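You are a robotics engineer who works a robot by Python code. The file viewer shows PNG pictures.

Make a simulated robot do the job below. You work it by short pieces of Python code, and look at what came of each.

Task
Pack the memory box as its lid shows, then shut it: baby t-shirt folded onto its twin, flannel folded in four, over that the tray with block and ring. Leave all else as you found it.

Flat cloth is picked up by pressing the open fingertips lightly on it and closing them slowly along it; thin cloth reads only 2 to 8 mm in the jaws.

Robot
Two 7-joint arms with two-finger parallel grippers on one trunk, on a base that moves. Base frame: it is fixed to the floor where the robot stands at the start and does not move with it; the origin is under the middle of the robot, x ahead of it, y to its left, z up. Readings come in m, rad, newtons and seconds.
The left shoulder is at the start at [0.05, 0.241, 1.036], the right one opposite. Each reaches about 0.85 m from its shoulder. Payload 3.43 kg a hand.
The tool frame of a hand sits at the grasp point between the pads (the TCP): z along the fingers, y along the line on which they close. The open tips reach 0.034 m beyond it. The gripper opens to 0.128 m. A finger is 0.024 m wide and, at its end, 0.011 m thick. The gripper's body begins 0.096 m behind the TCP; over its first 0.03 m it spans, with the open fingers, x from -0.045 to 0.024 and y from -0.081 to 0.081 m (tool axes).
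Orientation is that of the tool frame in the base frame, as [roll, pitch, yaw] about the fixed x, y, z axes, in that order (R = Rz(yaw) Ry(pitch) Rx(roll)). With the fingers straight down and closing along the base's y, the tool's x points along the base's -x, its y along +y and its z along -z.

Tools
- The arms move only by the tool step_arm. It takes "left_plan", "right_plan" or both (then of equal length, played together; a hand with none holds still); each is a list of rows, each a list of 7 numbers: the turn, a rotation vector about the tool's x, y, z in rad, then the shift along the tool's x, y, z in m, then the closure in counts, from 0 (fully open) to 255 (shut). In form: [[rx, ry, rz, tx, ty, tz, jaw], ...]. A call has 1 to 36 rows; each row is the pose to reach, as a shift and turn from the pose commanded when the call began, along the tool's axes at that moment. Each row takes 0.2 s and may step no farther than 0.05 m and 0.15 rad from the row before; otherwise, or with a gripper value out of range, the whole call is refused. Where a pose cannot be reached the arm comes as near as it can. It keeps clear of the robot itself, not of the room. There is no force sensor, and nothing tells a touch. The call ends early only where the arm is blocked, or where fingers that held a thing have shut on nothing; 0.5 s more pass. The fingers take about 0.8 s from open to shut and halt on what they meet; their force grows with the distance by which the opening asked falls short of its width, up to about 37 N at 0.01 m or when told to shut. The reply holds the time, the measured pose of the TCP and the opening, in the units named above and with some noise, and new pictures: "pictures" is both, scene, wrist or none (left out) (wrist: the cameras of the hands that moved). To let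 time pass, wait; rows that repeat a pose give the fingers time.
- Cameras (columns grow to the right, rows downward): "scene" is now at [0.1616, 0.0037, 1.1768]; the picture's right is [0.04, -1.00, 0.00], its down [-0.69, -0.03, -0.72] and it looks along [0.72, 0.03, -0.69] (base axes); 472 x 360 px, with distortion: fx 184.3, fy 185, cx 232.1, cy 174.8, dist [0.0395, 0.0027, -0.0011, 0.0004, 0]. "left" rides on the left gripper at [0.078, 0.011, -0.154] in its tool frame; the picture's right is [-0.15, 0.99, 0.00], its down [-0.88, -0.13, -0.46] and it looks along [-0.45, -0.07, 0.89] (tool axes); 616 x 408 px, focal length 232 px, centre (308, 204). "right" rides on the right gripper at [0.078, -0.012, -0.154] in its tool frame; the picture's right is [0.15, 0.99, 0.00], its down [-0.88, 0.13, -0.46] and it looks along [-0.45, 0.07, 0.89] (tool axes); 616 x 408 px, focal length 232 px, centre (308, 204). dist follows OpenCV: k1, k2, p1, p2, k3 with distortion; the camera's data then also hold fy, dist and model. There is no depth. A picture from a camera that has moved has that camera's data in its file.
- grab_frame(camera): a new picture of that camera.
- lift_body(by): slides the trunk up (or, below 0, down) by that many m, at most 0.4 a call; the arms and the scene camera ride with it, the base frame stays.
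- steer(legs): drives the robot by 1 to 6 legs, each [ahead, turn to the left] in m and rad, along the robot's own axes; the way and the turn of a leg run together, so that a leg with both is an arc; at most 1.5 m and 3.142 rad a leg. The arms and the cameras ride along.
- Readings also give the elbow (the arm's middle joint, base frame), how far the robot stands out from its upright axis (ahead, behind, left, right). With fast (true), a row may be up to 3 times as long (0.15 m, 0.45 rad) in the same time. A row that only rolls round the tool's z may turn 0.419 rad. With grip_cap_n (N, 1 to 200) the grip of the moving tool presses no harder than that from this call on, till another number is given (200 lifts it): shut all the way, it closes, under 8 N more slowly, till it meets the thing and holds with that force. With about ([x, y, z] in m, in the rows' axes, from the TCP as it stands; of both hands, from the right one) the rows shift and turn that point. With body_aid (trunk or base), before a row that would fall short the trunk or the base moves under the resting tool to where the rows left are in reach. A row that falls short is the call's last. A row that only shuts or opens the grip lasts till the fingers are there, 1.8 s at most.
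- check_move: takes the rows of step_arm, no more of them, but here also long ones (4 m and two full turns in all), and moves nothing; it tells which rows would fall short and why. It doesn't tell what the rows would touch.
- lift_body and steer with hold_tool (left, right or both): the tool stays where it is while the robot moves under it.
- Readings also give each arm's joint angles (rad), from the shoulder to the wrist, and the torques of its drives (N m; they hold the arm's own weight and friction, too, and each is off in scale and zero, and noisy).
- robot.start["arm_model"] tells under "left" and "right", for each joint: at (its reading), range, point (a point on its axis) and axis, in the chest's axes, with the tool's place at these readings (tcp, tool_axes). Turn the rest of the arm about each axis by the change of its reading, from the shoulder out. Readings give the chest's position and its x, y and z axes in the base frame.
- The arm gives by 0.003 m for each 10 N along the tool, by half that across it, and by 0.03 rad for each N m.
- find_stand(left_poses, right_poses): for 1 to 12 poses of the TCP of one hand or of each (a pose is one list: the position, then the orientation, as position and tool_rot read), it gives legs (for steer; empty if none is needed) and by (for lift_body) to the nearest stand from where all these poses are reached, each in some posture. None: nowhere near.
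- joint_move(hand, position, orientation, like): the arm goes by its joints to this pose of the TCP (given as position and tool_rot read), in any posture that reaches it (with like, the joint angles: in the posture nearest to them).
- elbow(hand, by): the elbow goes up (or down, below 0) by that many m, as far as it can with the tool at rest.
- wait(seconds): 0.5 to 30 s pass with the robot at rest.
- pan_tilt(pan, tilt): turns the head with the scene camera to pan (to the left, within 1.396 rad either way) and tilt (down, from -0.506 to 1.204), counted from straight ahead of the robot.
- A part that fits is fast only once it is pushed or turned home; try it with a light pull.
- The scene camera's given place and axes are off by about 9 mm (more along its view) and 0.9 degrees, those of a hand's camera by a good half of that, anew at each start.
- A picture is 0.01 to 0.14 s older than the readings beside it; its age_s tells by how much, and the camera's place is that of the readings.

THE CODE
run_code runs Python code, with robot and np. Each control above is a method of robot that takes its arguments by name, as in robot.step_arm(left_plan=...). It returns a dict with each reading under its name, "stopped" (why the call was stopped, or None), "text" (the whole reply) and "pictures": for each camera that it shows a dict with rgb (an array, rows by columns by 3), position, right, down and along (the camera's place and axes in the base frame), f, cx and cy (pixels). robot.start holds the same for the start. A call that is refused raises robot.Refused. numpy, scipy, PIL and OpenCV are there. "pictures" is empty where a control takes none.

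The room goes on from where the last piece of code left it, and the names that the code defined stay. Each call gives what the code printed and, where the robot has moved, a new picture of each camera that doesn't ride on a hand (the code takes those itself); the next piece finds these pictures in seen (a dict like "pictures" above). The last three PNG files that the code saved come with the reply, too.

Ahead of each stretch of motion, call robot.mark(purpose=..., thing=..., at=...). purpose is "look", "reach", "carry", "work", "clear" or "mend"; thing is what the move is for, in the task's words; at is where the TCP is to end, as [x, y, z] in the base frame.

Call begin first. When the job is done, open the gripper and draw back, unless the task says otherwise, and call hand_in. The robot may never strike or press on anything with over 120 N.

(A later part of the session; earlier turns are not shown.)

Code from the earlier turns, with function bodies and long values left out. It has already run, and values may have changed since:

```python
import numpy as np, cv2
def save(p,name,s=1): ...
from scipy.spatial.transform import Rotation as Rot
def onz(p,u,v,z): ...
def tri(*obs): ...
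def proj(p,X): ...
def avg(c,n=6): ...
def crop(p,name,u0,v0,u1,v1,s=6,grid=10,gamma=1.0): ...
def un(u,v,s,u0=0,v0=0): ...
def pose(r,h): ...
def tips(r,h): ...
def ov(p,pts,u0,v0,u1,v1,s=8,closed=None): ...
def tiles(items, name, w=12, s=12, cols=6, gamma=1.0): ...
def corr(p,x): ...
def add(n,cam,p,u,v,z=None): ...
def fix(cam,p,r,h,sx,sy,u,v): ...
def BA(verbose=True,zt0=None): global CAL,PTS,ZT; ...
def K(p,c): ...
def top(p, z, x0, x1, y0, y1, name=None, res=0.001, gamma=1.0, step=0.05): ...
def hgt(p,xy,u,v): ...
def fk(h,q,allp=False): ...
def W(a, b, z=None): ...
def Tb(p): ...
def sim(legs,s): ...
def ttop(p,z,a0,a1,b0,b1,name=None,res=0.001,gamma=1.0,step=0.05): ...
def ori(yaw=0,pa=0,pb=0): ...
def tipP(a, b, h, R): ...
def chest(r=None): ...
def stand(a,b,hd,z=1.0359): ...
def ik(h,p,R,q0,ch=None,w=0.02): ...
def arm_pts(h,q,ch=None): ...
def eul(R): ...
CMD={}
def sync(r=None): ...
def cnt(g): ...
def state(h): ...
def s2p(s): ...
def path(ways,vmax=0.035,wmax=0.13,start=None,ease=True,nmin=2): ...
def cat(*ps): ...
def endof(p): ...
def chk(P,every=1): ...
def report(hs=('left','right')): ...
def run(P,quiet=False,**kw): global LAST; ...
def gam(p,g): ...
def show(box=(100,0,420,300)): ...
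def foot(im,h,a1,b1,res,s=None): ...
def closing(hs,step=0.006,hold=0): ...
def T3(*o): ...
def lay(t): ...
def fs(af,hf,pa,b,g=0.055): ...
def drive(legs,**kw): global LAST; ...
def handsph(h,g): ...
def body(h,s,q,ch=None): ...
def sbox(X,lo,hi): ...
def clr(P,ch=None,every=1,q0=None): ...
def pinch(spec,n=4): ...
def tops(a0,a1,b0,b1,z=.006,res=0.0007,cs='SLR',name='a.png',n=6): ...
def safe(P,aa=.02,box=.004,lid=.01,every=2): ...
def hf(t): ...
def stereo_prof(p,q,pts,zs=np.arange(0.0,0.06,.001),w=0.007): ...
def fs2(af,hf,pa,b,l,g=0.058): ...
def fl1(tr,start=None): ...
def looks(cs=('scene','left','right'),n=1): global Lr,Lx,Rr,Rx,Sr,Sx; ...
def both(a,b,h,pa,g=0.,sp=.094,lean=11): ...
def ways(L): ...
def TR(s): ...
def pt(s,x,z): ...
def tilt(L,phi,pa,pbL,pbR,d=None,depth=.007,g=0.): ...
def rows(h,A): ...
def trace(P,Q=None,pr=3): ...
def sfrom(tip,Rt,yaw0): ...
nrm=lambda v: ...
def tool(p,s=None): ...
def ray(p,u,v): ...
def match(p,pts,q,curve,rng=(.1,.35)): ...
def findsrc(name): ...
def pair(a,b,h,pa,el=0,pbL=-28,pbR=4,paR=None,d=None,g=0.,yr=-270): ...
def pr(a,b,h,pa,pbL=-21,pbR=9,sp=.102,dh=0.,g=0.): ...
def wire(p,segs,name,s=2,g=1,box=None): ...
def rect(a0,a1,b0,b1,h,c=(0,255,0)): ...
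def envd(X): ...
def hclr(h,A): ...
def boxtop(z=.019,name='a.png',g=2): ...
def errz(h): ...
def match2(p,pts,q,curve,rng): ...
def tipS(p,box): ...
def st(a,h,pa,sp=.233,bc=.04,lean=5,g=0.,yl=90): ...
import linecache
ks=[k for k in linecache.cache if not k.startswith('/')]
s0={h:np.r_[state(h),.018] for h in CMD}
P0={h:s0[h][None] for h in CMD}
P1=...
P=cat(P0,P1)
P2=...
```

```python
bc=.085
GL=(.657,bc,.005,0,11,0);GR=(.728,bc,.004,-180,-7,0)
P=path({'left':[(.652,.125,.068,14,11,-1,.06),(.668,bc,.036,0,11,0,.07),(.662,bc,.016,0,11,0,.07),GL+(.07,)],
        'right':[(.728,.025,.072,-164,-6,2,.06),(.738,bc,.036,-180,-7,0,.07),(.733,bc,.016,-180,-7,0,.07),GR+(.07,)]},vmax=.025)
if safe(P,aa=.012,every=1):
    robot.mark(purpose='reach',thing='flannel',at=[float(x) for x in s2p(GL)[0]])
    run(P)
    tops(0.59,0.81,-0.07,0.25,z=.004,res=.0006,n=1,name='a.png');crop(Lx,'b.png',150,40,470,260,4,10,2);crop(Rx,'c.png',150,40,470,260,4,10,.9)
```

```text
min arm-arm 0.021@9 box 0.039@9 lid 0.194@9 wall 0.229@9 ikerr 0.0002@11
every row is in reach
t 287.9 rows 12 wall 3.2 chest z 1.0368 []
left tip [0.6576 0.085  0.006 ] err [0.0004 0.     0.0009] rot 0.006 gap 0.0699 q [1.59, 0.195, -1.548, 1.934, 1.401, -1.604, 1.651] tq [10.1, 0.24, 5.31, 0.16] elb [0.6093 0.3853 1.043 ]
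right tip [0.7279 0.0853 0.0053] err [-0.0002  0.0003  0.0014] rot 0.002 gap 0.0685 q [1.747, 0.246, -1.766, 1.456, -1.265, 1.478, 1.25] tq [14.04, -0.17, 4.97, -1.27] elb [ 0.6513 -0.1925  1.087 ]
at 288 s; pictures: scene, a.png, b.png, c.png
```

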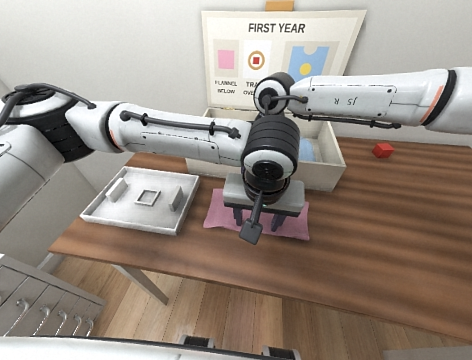

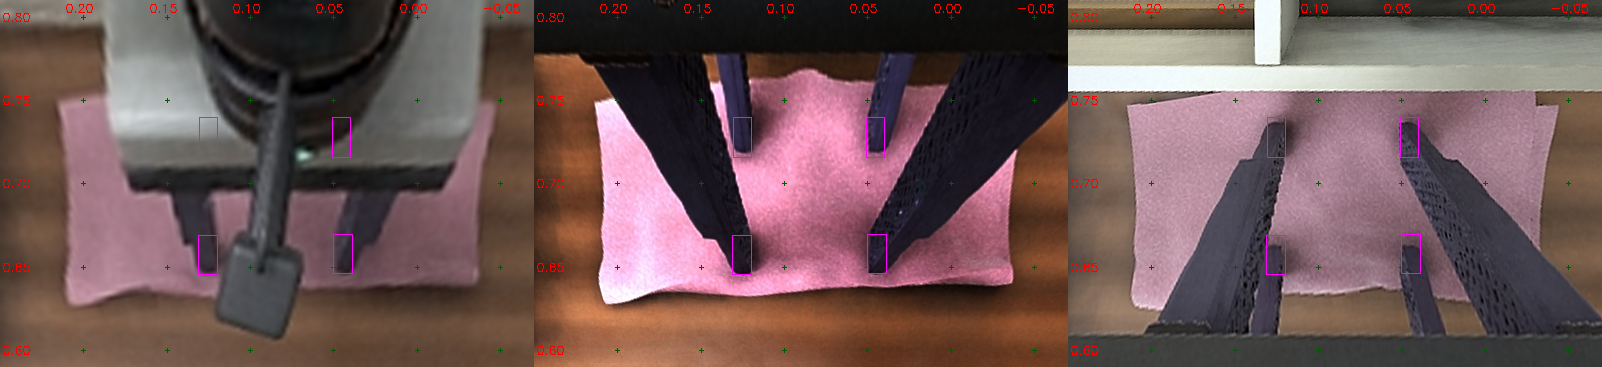

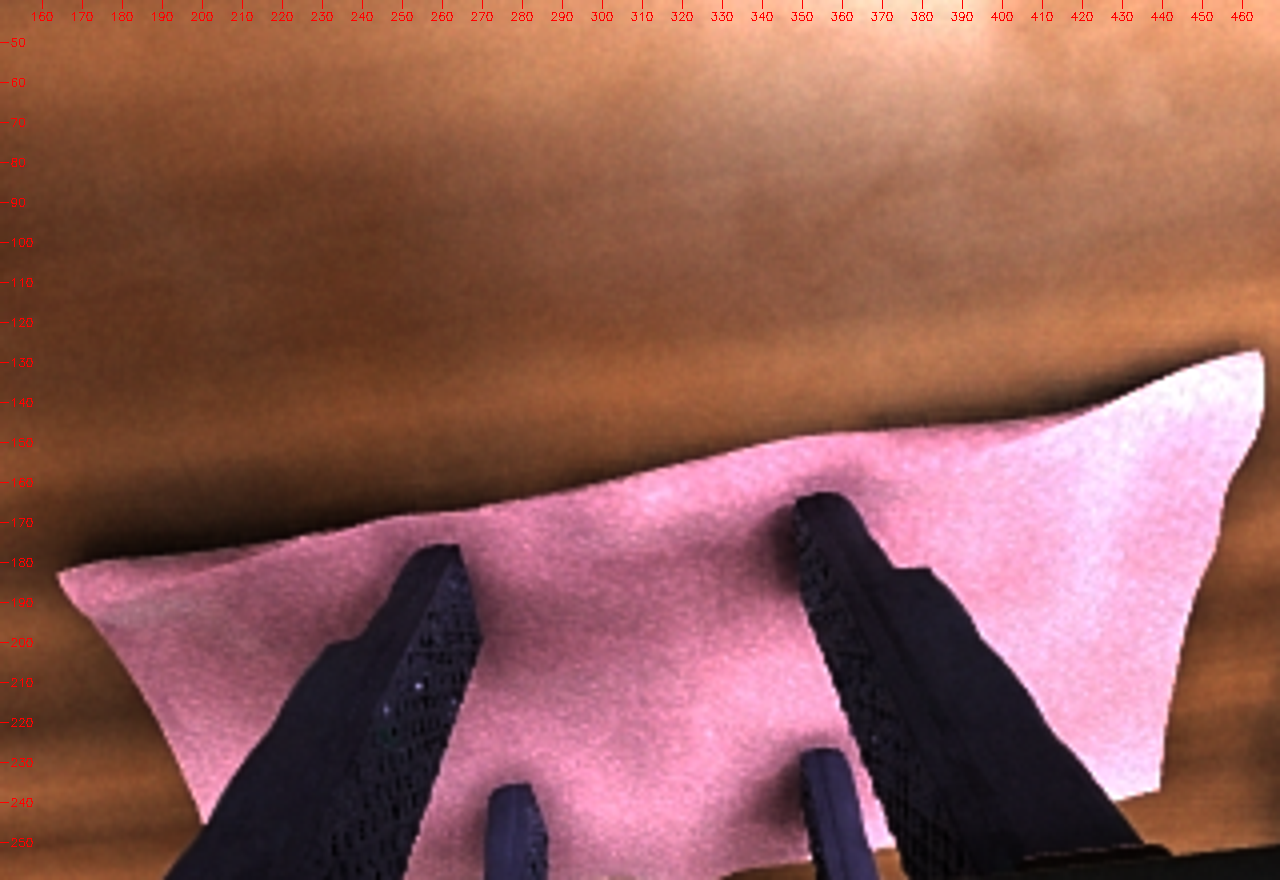

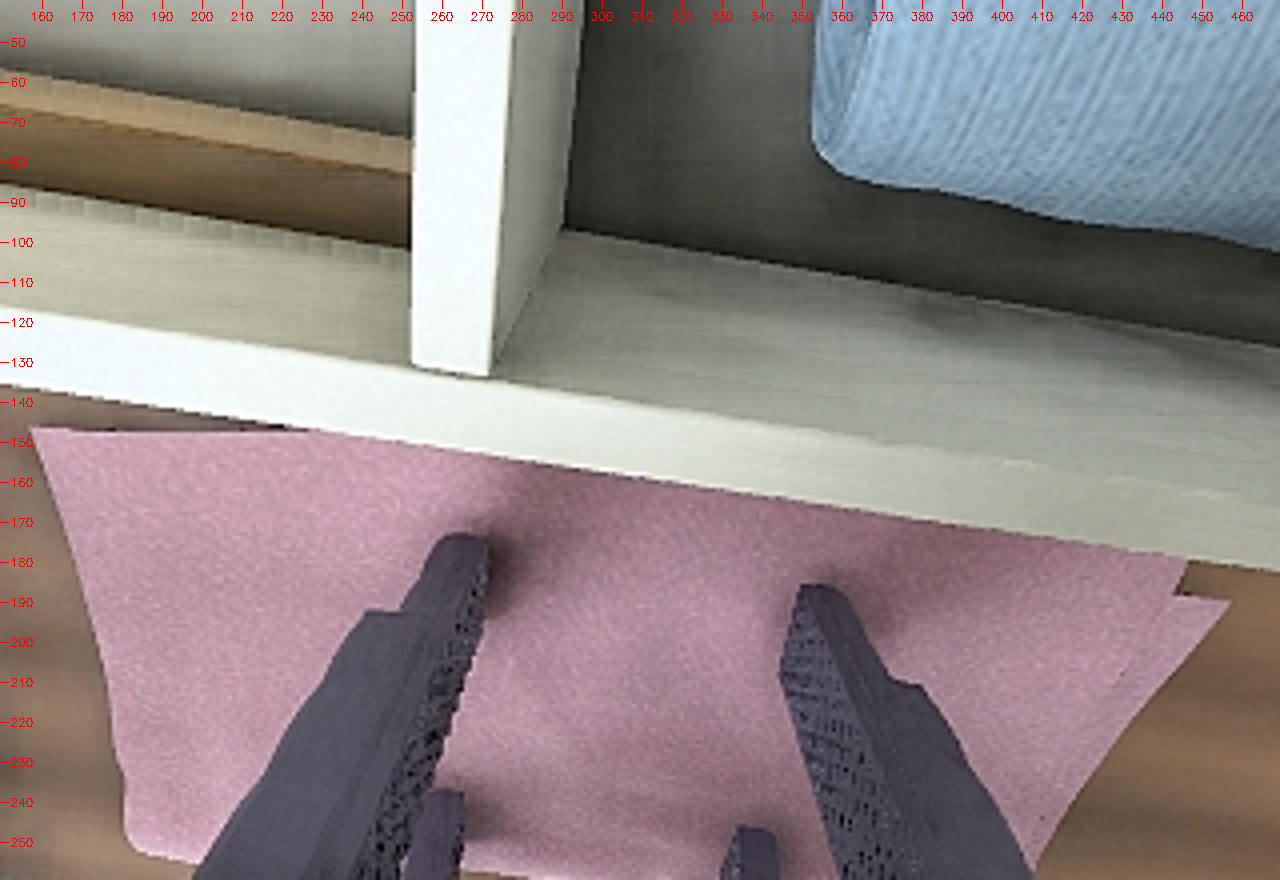

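```python
Rr20=Rr;Lr20=Lr;Sr20=Sr
GL=(.657,bc,.0043,0,11,0);GR=(.728,bc,.0035,-180,-7,0)
robot.mark(purpose='work',thing='flannel',at=[float(x) for x in s2p(GL)[0]])
run({'left':np.array([GL+(g,) for g in(.062,.05,.038)]),'right':np.array([GR+(g,) for g in(.061,.05,.038)])})
tops(0.59,0.81,-0.07,0.25,z=.004,res=.0006,n=1,name='a.png');crop(Lx,'b.png',150,100,470,300,4,10,2);crop(Rx,'c.png',150,100,470,300,4,10,.9)
```

```text
t 294.3 rows 3 wall 18.3 chest z 1.0367 []
left tip [0.6571 0.0846 0.006 ] err [-0.0001 -0.0004  0.0016] rot 0.007 gap 0.0366 q [1.59, 0.197, -1.548, 1.936, 1.4, -1.604, 1.649] tq [9.7, 0.05, 4.76, 0.45] elb [0.6093 0.3853 1.043 ]
right tip [0.728  0.0853 0.0052] err [-0.0001  0.0002  0.0018] rot 0.004 gap 0.0359 q [1.745, 0.248, -1.766, 1.456, -1.265, 1.477, 1.25] tq [13.49, -0.23, 4.69, -1.86] elb [ 0.6514 -0.1935  1.086 ]
at 294 s; pictures: scene, a.png, b.png, c.png
```

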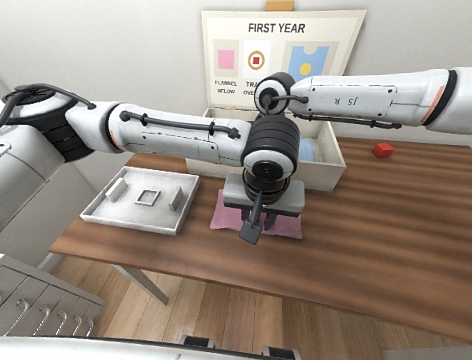

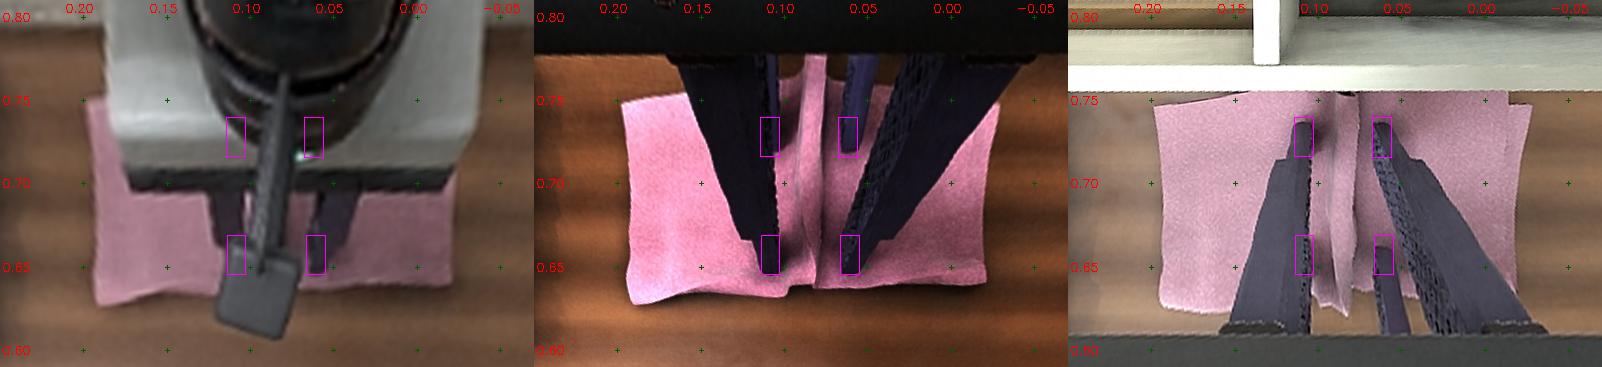

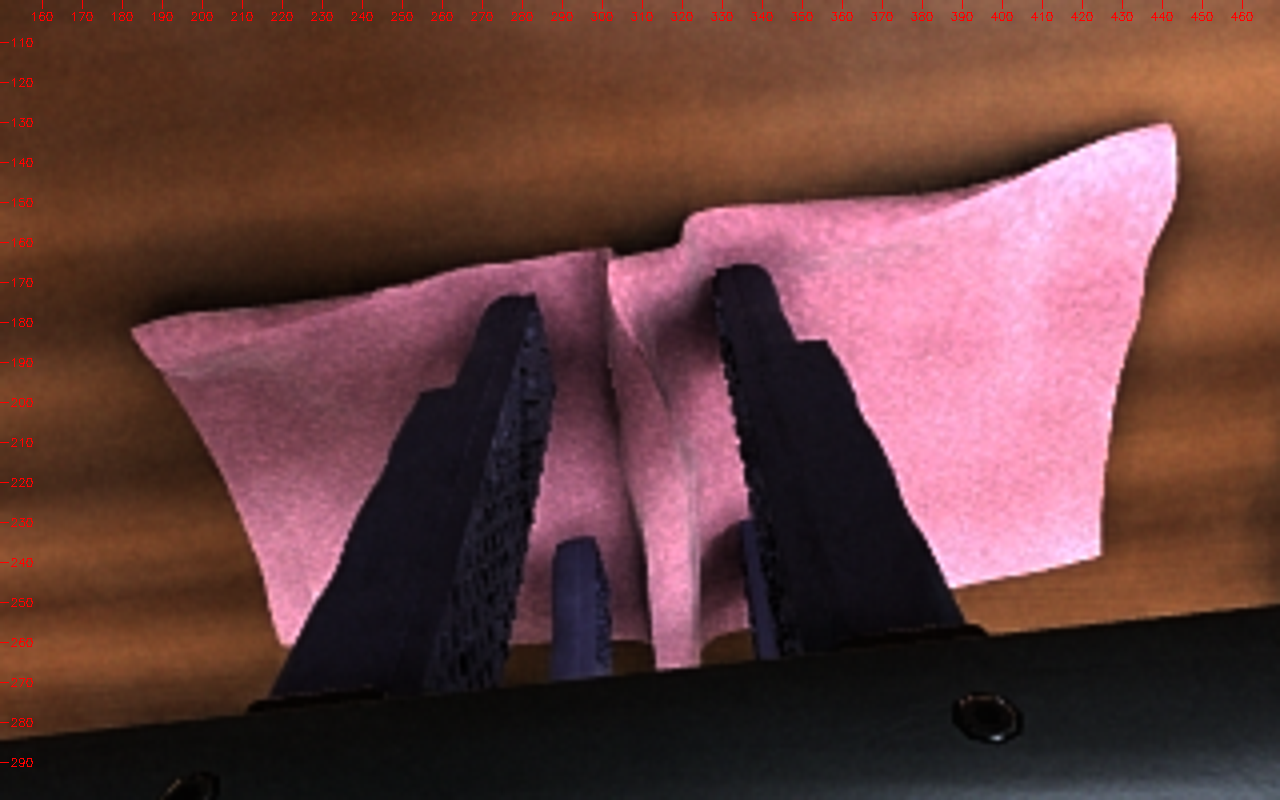

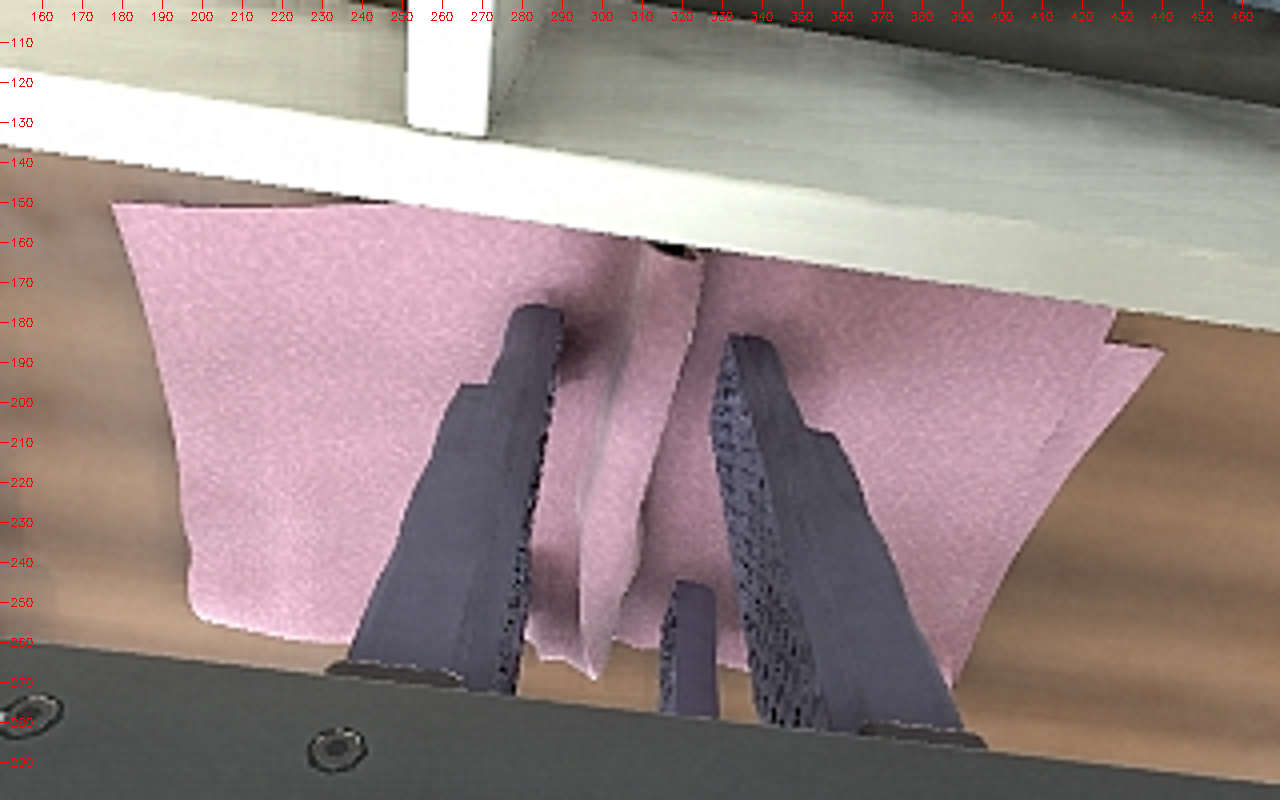

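```python
run({'left':np.array([GL+(g,) for g in(.022,.0)]),'right':np.array([GR+(g,) for g in(.022,.0)])})
tops(0.59,0.81,-0.07,0.25,z=.004,res=.0006,n=1,name='a.png');crop(Lx,'b.png',190,110,420,290,5,10,2);crop(Rx,'c.png',190,120,430,300,5,10,.9)
```

```text
t 296.7 rows 2 wall 8.6 chest z 1.0367 []
left tip [0.6578 0.0848 0.0061] err [ 0.0008 -0.0003  0.0018] rot 0.003 gap 0.0041 q [1.59, 0.194, -1.546, 1.927, 1.405, -1.607, 1.644] tq [9.83, -0.55, 4.79, 0.32] elb [0.6094 0.3843 1.043 ]
right tip [0.7273 0.085  0.0054] err [-0.0007 -0.      0.002 ] rot 0.003 gap 0.0069 q [1.747, 0.25, -1.766, 1.459, -1.265, 1.478, 1.25] tq [13.14, 0.22, 4.42, -2.17] elb [ 0.6514 -0.1935  1.086 ]
at 297 s; pictures: scene, a.png, b.png, c.png
```

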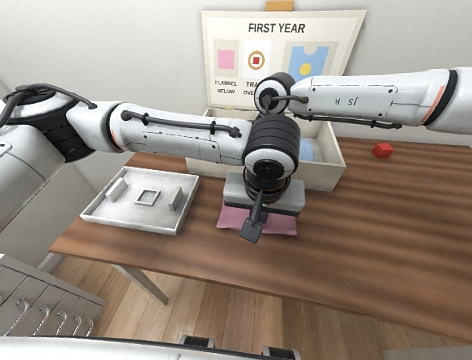

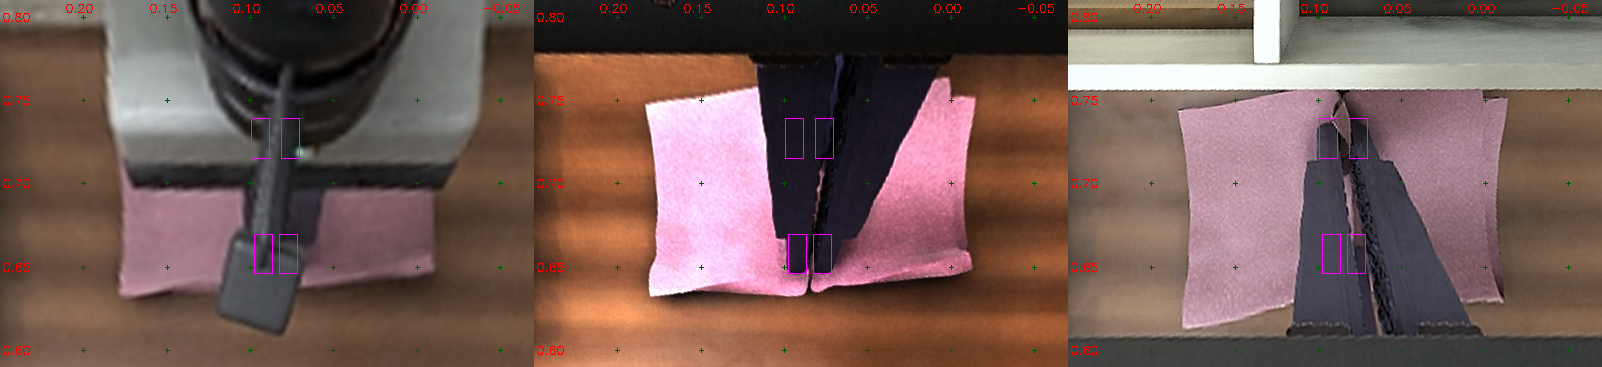

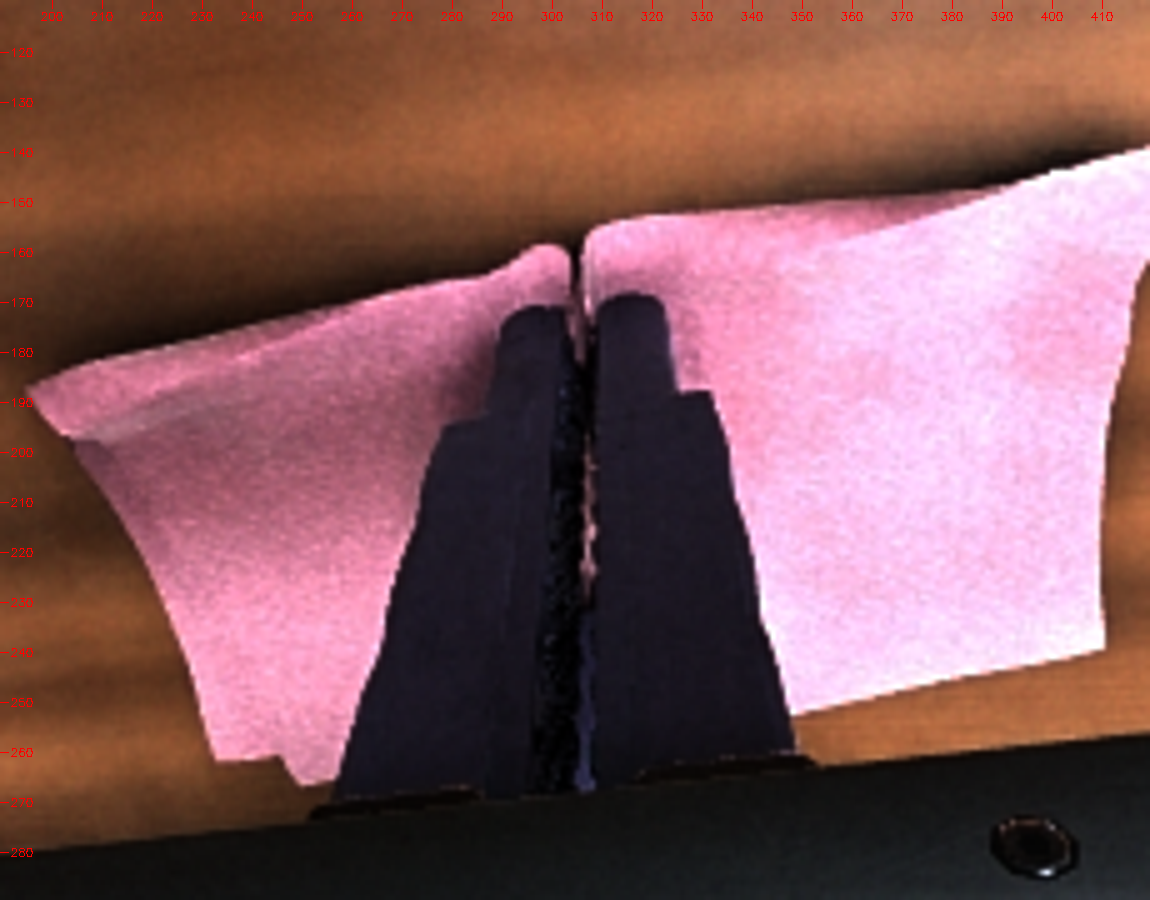

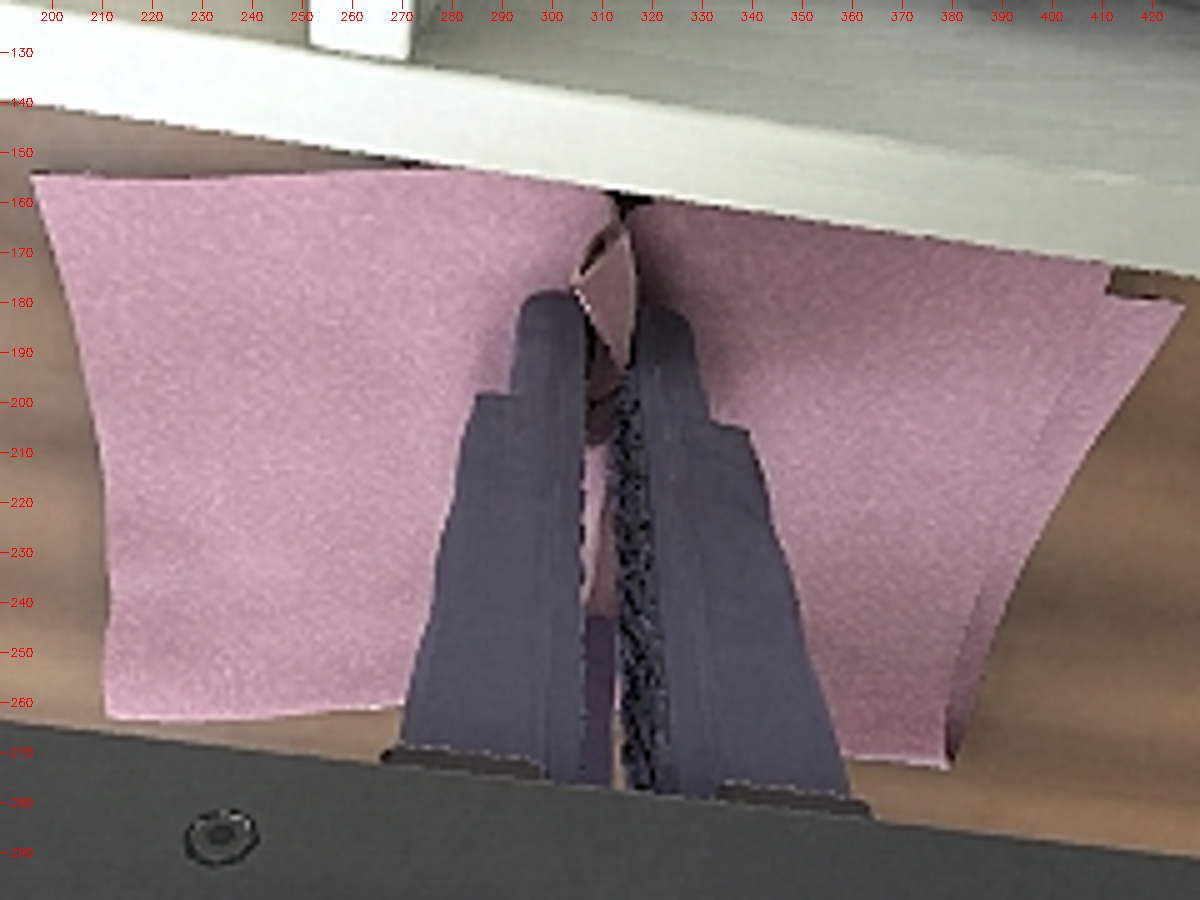

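```python
Rr=avg('right',6);Rx=K(Rr,'R');Lr=avg('left',4);Lx=K(Lr,'L')
crop(Rx,'a.png',285,150,340,255,11,5,.6);crop(Lx,'b.png',280,145,335,250,11,5,1.0)
for h in(.005,.02,.035):
    for a in(.716,.74,.75,.765): print(h,a,proj(Rx,W(a,.085,ZT+h)[None]))
```

```text
0.005 0.716 [[308.5656 199.5415]]
0.005 0.74 [[312.7887 176.3468]]
0.005 0.75 [[314.7146 165.7688]]
0.005 0.765 [[317.8129 148.7512]]
0.02 0.716 [[308.2977 208.7381]]
0.02 0.74 [[312.7833 184.636 ]]
0.02 0.75 [[314.8411 173.5792]]
0.02 0.765 [[318.1676 155.7049]]
0.035 0.716 [[307.9943 219.1557]]
0.035 0.74 [[312.7772 194.1075]]
0.035 0.75 [[314.9862 182.5391]]
0.035 0.765 [[318.5772 163.7335]]
at 297 s; pictures: a.png, b.png
```

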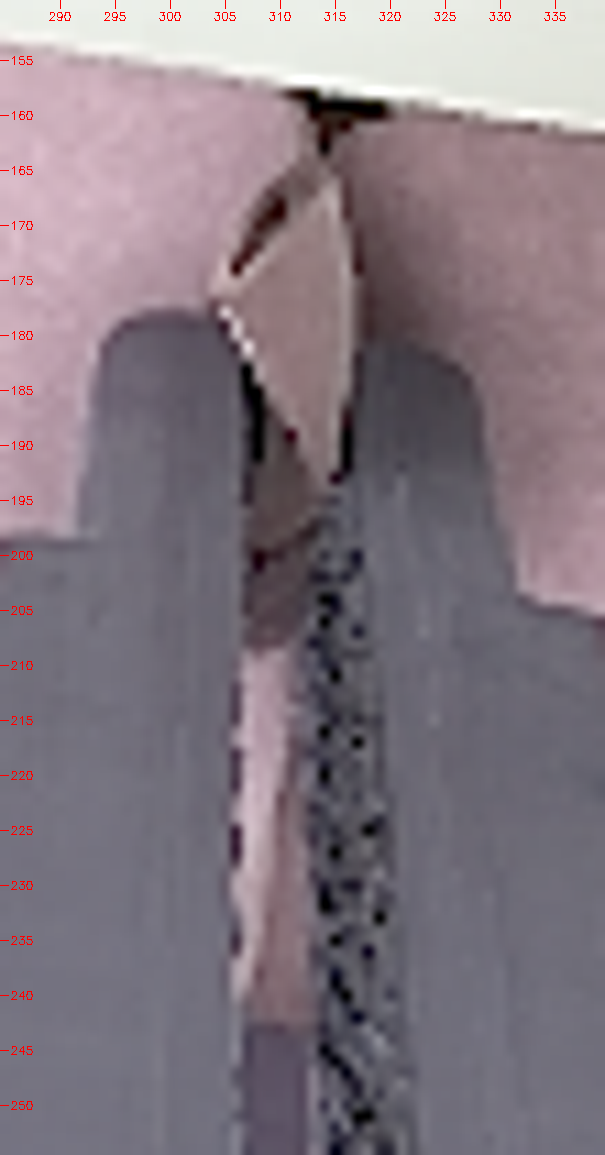

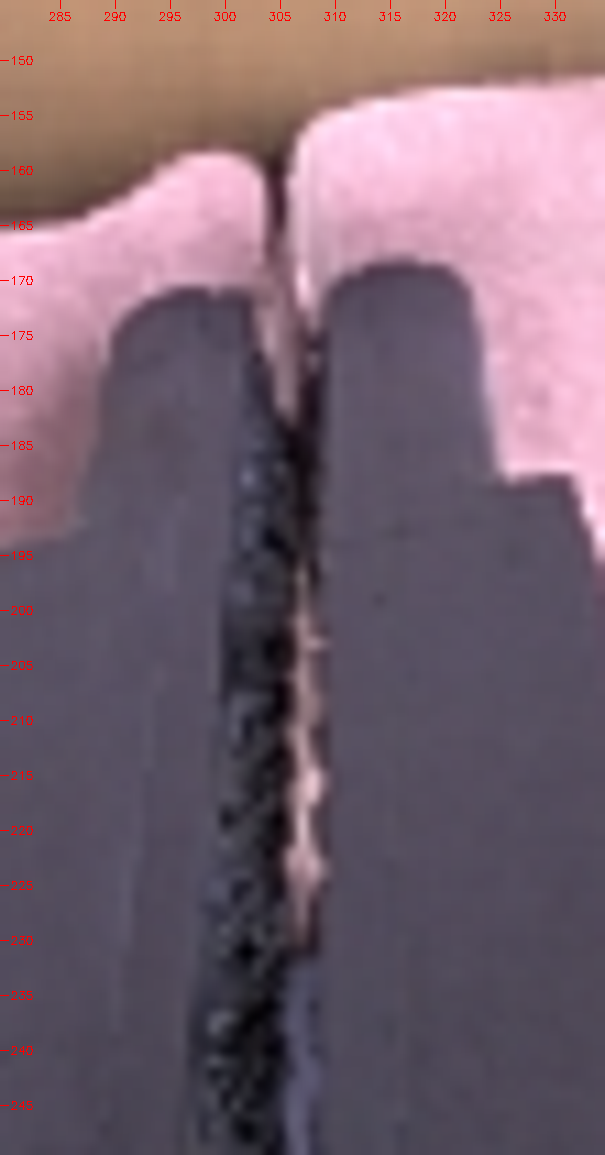

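```python
GR=(.706,bc,.0085,-180,-15,0)
P={'right':np.array([(.728,bc,.007,-180,-7,0,.012),(.727,bc,.009,-180,-8,0,.018),(.723,bc,.0095,-180,-10,0,.018),(.715,bc,.0095,-180,-13,0,.018),(.708,bc,.009,-180,-15,0,.018),GR+(.018,),GR+(0,)])}
if safe(P,aa=.008,every=1):
    robot.mark(purpose='mend',thing='flannel',at=[float(x) for x in s2p(GR)[0]])
    run(P);report()
    Rr=avg('right',3);Rx=K(Rr,'R')
    crop(Rx,'a.png',270,120,360,255,8,5,.7);crop(Rx,'b.png',190,100,440,300,4,10,.9)
```

```text
min arm-arm 0.020@5 box 0.045@1 lid 0.193@3 wall 0.232@3 ikerr 0.0001@4
every row is in reach
t 299.1 rows 7 wall 7.0 chest z 1.0367 []
right tip [0.7054 0.0849 0.0091] err [-0.0007 -0.      0.0007] rot 0.004 gap 0.0035 q [1.716, 0.232, -1.74, 1.389, -1.166, 1.557, 1.206] tq [15.18, -0.15, 5.54, -1.56] elb [ 0.6538 -0.1882  1.077 ]
left tip [0.6577 0.0848 0.006 ] err [ 0.0007 -0.0003  0.0017] rot 0.004 gap 0.0039 q [1.59, 0.194, -1.546, 1.927, 1.407, -1.607, 1.644] tq [9.64, -0.4, 4.82, 0.02] elb [0.6094 0.3843 1.043 ]
right tip [0.7054 0.0849 0.0091] err [-0.0007 -0.      0.0007] rot 0.004 gap 0.0035 q [1.716, 0.232, -1.74, 1.389, -1.166, 1.557, 1.206] tq [15.18, -0.15, 5.54, -1.56] elb [ 0.6538 -0.1882  1.077 ]
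at 299 s; pictures: scene, a.png, b.png
```

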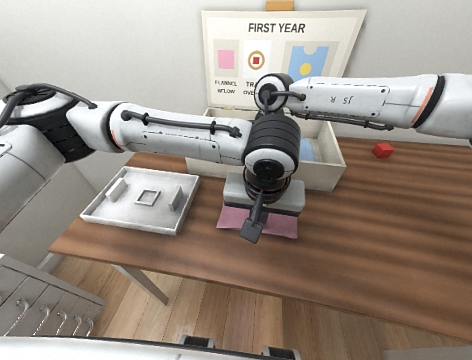

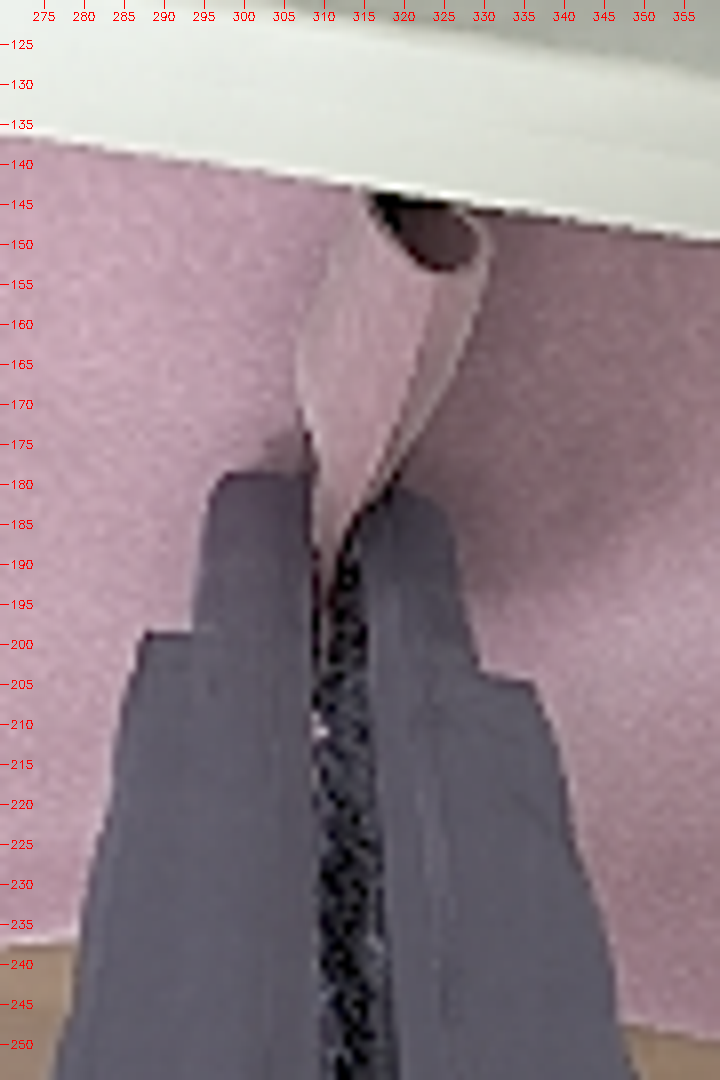

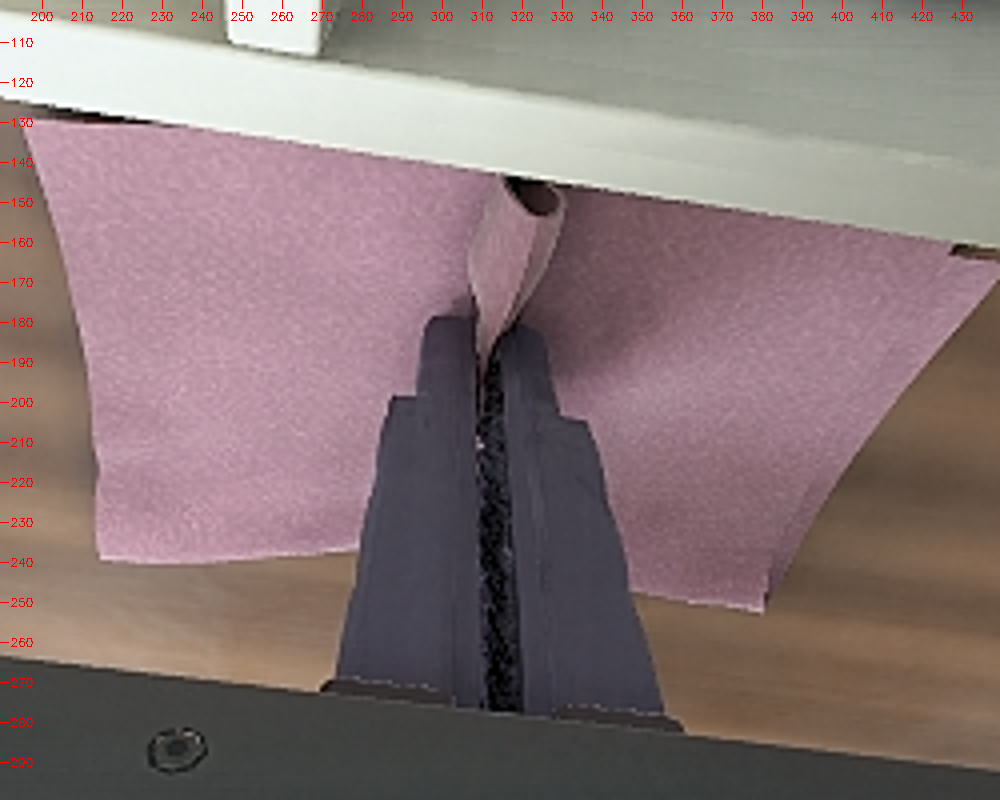

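```python
M0=np.array([.6815,bc,.0073]);S0={'left':np.r_[.657,bc,.006,0,11,0],'right':np.r_[.706,bc,.0087,-180,-15,0]}
def rigid(a,b,h,yaw,tilt,g=0.,roll=0):
    # tilt: fingers swing toward +a (about table b) after the yaw
    Q=Rot.from_euler('y',-tilt,degrees=True).as_matrix()@Rot.from_euler('x',roll,degrees=True).as_matrix()@Rot.from_euler('z',yaw,degrees=True).as_matrix()
    return {k:tuple(np.r_[sfrom(np.r_[a,b,h]+Q@(s[:3]-M0),Q@TR(s),s[3]+yaw),g]) for k,s in S0.items()}
print(rigid(*M0,0,0));print(rigid(.9,.2235,.02,-90,24))
Pu=path(ways([rigid(.6815,bc,.04,0,0),rigid(.683,.087,.10,-2,0),rigid(.69,.10,.15,-20,2)]),vmax=.025)
Pc=path(ways([rigid(.72,.15,.21,-60,10),rigid(.79,.205,.235,-87,20),rigid(.90,.2235,.215,-90,30),rigid(.975,.2235,.15,-90,35)]),start=endof(Pu),vmax=.03)
Pl=path(ways([rigid(.99,.2235,.112,-90,36),rigid(.982,.2235,.092,-90,35),rigid(.955,.2235,.064,-90,32),rigid(.922,.2235,.038,-90,28),rigid(.892,.2235,.02,-90,24)]),start=endof(Pc),vmax=.02)
A=cat(Pu,Pc,Pl);trace(A,pr=4);o=clr(A);print(o[::2]);chk(A,3)
```

```text
{'left': (np.float64(0.657), np.float64(0.085), np.float64(0.006), np.float64(-2.9503830894018166e-16), np.float64(10.999999999999998), np.float64(1.6080072881972734e-18), np.float64(0.0)), 'right': (np.float64(0.706), np.float64(0.085), np.float64(0.0087), np.float64(-180.0), np.float64(-14.999999999999998), np.float64(-4.242044394446153e-17), np.float64(0.0))}
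{'left': (np.float64(0.9005287576359986), np.float64(0.24799999999999997), np.float64(0.018812390905064615), np.float64(-92.34500303005785), np.float64(23.697380273369202), np.float64(-11.325028569980935), np.float64(0.0)), 'right': (np.float64(0.899430568699694), np.float64(0.19900000000000004), np.float64(0.021278963640699644), np.float64(-266.79415203342694), np.float64(23.436192931686016), np.float64(15.439250622263103), np.float64(0.0))}
0 {'left': ([1.6, 0.2, -1.53, 1.93, 1.42, -1.62, 1.64], np.float64(0.0001)), 'right': ([1.72, 0.23, -1.73, 1.38, -1.15, 1.57, 1.2], np.float64(0.0001))}
4 {'left': ([1.73, 0.2, -1.39, 1.88, 1.6, -1.73, 1.57], np.float64(0.0)), 'right': ([1.85, 0.22, -1.66, 1.32, -1.05, 1.71, 1.23], np.float64(0.0))}
8 {'left': ([1.78, 0.29, -1.28, 1.89, 1.66, -1.76, 1.18], np.float64(0.0002)), 'right': ([1.95, 0.26, -1.64, 1.32, -0.99, 1.69, 1.53], np.float64(0.0001))}
12 {'left': ([1.79, 0.42, -1.19, 1.89, 1.7, -1.79, 0.68], np.float64(0.0)), 'right': ([2.06, 0.29, -1.65, 1.38, -0.97, 1.59, 1.94], np.float64(0.0))}
16 {'left': ([1.78, 0.54, -1.11, 1.79, 1.67, -1.8, -0.03], np.float64(0.0)), 'right': ([2.19, 0.24, -1.7, 1.41, -1.02, 1.43, 2.44], np.float64(0.0))}
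20 {'left': ([1.75, 0.56, -1.12, 1.54, 1.52, -1.72, -0.68], np.float64(0.0)), 'right': ([2.23, 0.11, -1.8, 1.28, -1.19, 1.24, 2.73], np.float64(0.0))}
24 {'left': ([1.67, 0.48, -1.18, 1.29, 1.32, -1.46, -0.92], np.float64(0.0)), 'right': ([2.07, -0.01, -1.89, 1.0, -1.33, 1.08, 2.6], np.float64(0.0001))}
28 {'left': ([1.58, 0.42, -1.22, 1.17, 1.24, -1.28, -1.0], np.float64(0.0001)), 'right': ([1.94, -0.06, -1.95, 0.86, -1.4, 0.95, 2.53], np.float64(0.0001))}
32 {'left': ([1.47, 0.46, -1.26, 1.23, 1.2, -1.21, -0.96], np.float64(0.0)), 'right': ([1.86, -0.05, -2.01, 0.94, -1.46, 0.86, 2.63], np.float64(0.0))}
36 {'left': ([1.4, 0.55, -1.28, 1.42, 1.23, -1.28, -0.85], np.float64(0.0)), 'right': ([1.86, 0.01, -2.04, 1.15, -1.46, 0.86, 2.77], np.float64(0.0))}
min arm-arm 0.019@6 box 0.013@37 lid 0.053@30 wall 0.101@30 ikerr 0.0002@9
[[ 0.      0.0203  0.0544  0.1962  0.2354  0.0001]
 [ 2.      0.0203  0.0644  0.2017  0.2353  0.    ]
 [ 4.      0.0203  0.0749  0.2065  0.2336  0.    ]
 [ 6.      0.019   0.0855  0.2136  0.2349  0.    ]
 [ 8.      0.0203  0.0915  0.2193  0.2384  0.0002]
 [10.      0.0212  0.101   0.2313  0.2479  0.    ]
 [12.      0.0207  0.1154  0.2541  0.2671  0.    ]
 [14.      0.0201  0.1272  0.2796  0.29    0.    ]
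 [16.      0.02    0.1348  0.2814  0.2939  0.    ]
 [18.      0.0199  0.1363  0.2739  0.2846  0.    ]
 [20.      0.0206  0.1307  0.2375  0.2574  0.    ]
 [22.      0.0203  0.1263  0.1799  0.2129  0.    ]
 [24.      0.0202  0.1033  0.1238  0.1596  0.0001]
 [26.      0.0202  0.0689  0.0818  0.1228  0.0001]
 [28.      0.0203  0.0566  0.0677  0.1108  0.0001]
 [30.      0.0203  0.0377  0.0531  0.1007  0.    ]
 [32.      0.0203  0.0276  0.0698  0.1189  0.    ]
 [34.      0.0203  0.0223  0.1037  0.1472  0.    ]
 [36.      0.0203  0.0132  0.1362  0.175   0.    ]
 [38.      0.0203  0.0139  0.1471  0.1876  0.0001]]
every row is in reach
at 299 s; pictures: scene
```

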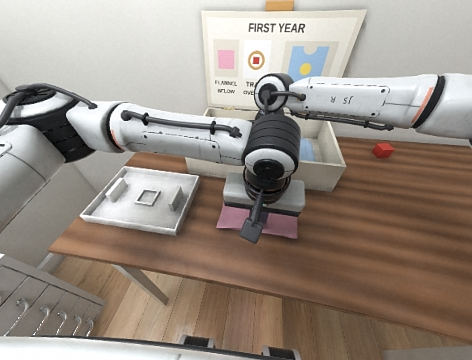

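```python
robot.mark(purpose='work',thing='flannel',at=[float(x) for x in s2p(Pu['left'][-1])[0]])
run(Pu)
looks(n=2)
crop(Sx,'a.png',200,130,330,250,8,10,0.8);crop(Lx,'b.png',220,60,400,220,6,10,2);crop(Rx,'c.png',220,50,420,230,5,10,1)
```

```text
t 301.4 rows 9 wall 10.3 chest z 1.0365 []
left tip [0.667  0.1083 0.148 ] err [-0.0002 -0.      0.0001] rot 0.005 gap 0.0039 q [1.838, 0.307, -1.335, 1.892, 1.698, -1.707, 1.182] tq [10.74, 0.22, 5.72, -1.72] elb [0.5887 0.4183 1.12  ]
right tip [0.7124 0.0912 0.1525] err [-0.0006 -0.0005  0.0003] rot 0.004 gap 0.0035 q [1.969, 0.257, -1.653, 1.325, -0.97, 1.682, 1.534] tq [15.03, 0.28, 5.32, -3.65] elb [ 0.6327 -0.1976  1.153 ]
at 301 s; pictures: scene, a.png, b.png, c.png
```

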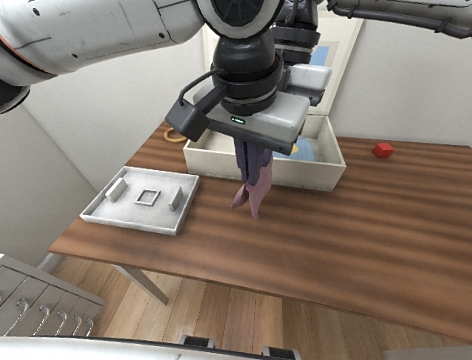

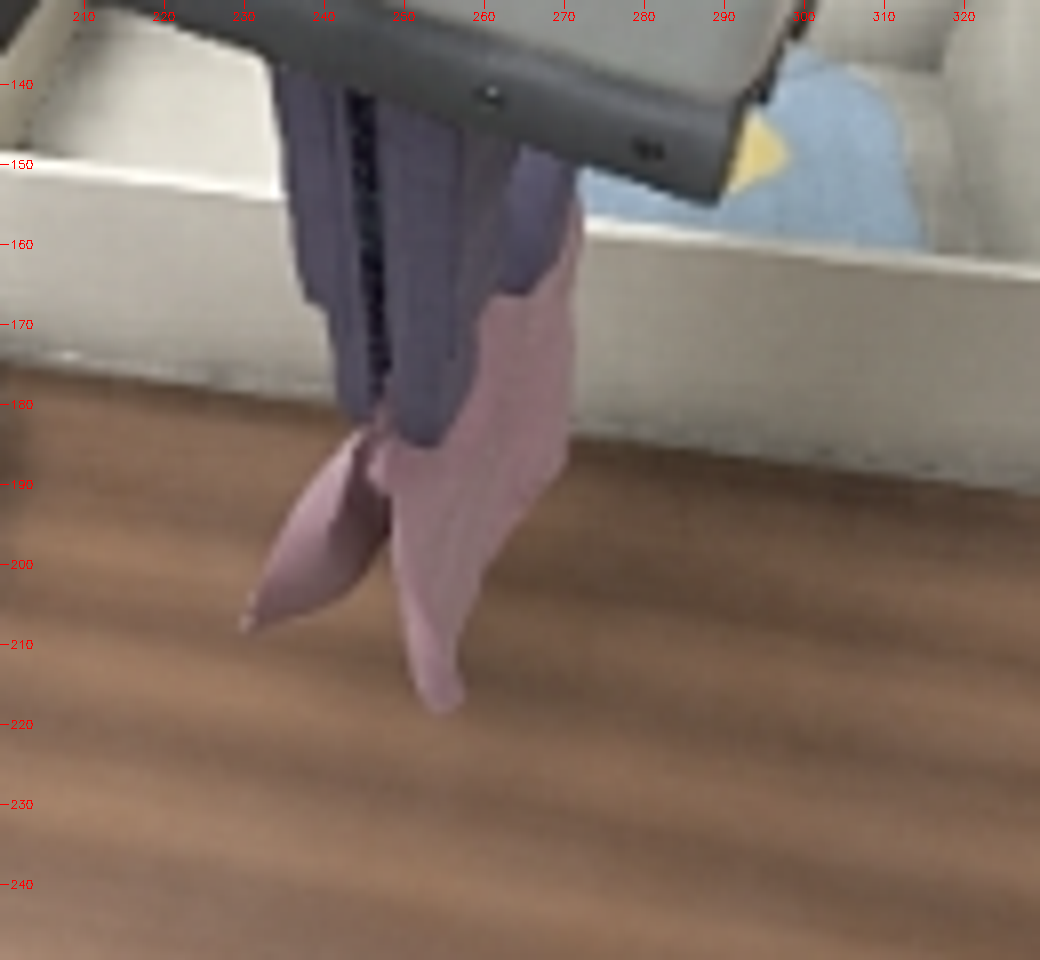

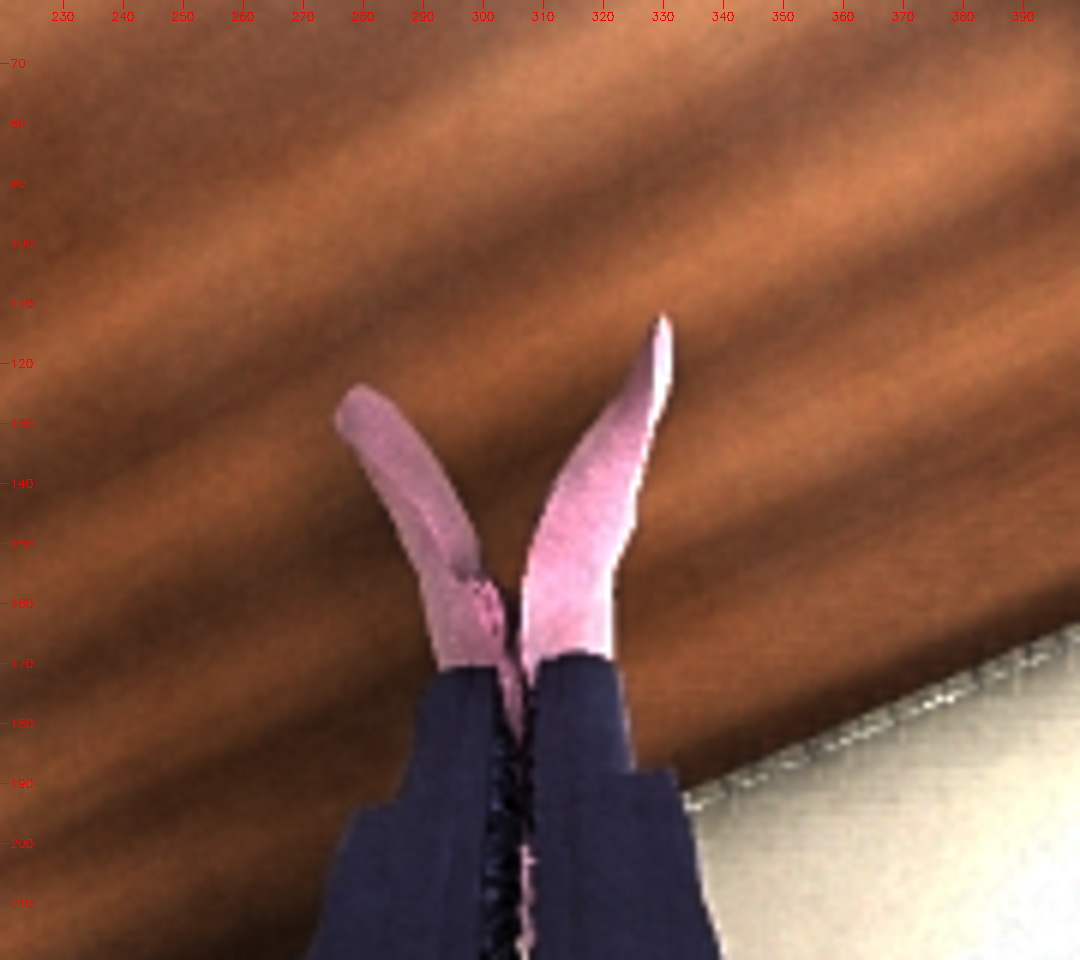

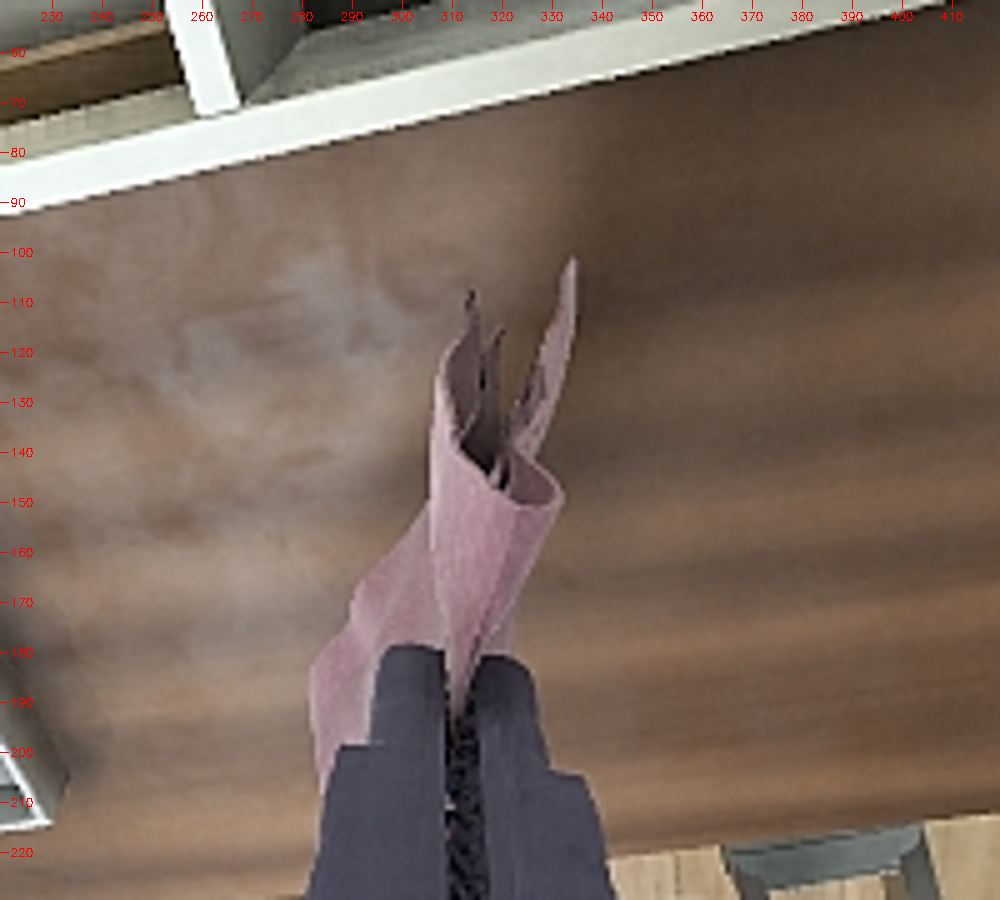

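```python
robot.mark(purpose='carry',thing='flannel',at=[float(x) for x in s2p(Pl['left'][-1])[0]])
run(Pc)
looks(n=2)
crop(Sx,'a.png',170,70,290,180,9,10,0.8);crop(Lx,'b.png',160,20,440,260,4,10,2);crop(Rx,'c.png',180,20,460,260,4,10,.9)
```

```text
t 305.7 rows 19 wall 24.3 chest z 1.0368 []
left tip [0.9762 0.2474 0.1489] err [ 0.0004 -0.0006 -0.0001] rot 0.003 gap 0.0039 q [1.607, 0.436, -1.262, 1.18, 1.276, -1.278, -0.984] tq [15.57, 0.96, 5.98, 0.99] elb [0.5846 0.456  1.054 ]
right tip [0.9737 0.1991 0.1512] err [-0.0004  0.0003  0.0002] rot 0.005 gap 0.0032 q [1.951, -0.061, -1.944, 0.871, -1.391, 0.972, 2.541] tq [16.47, 2.5, 3.89, -4.64] elb [ 0.6313 -0.1002  1.144 ]
at 306 s; pictures: scene, a.png, b.png, c.png
```

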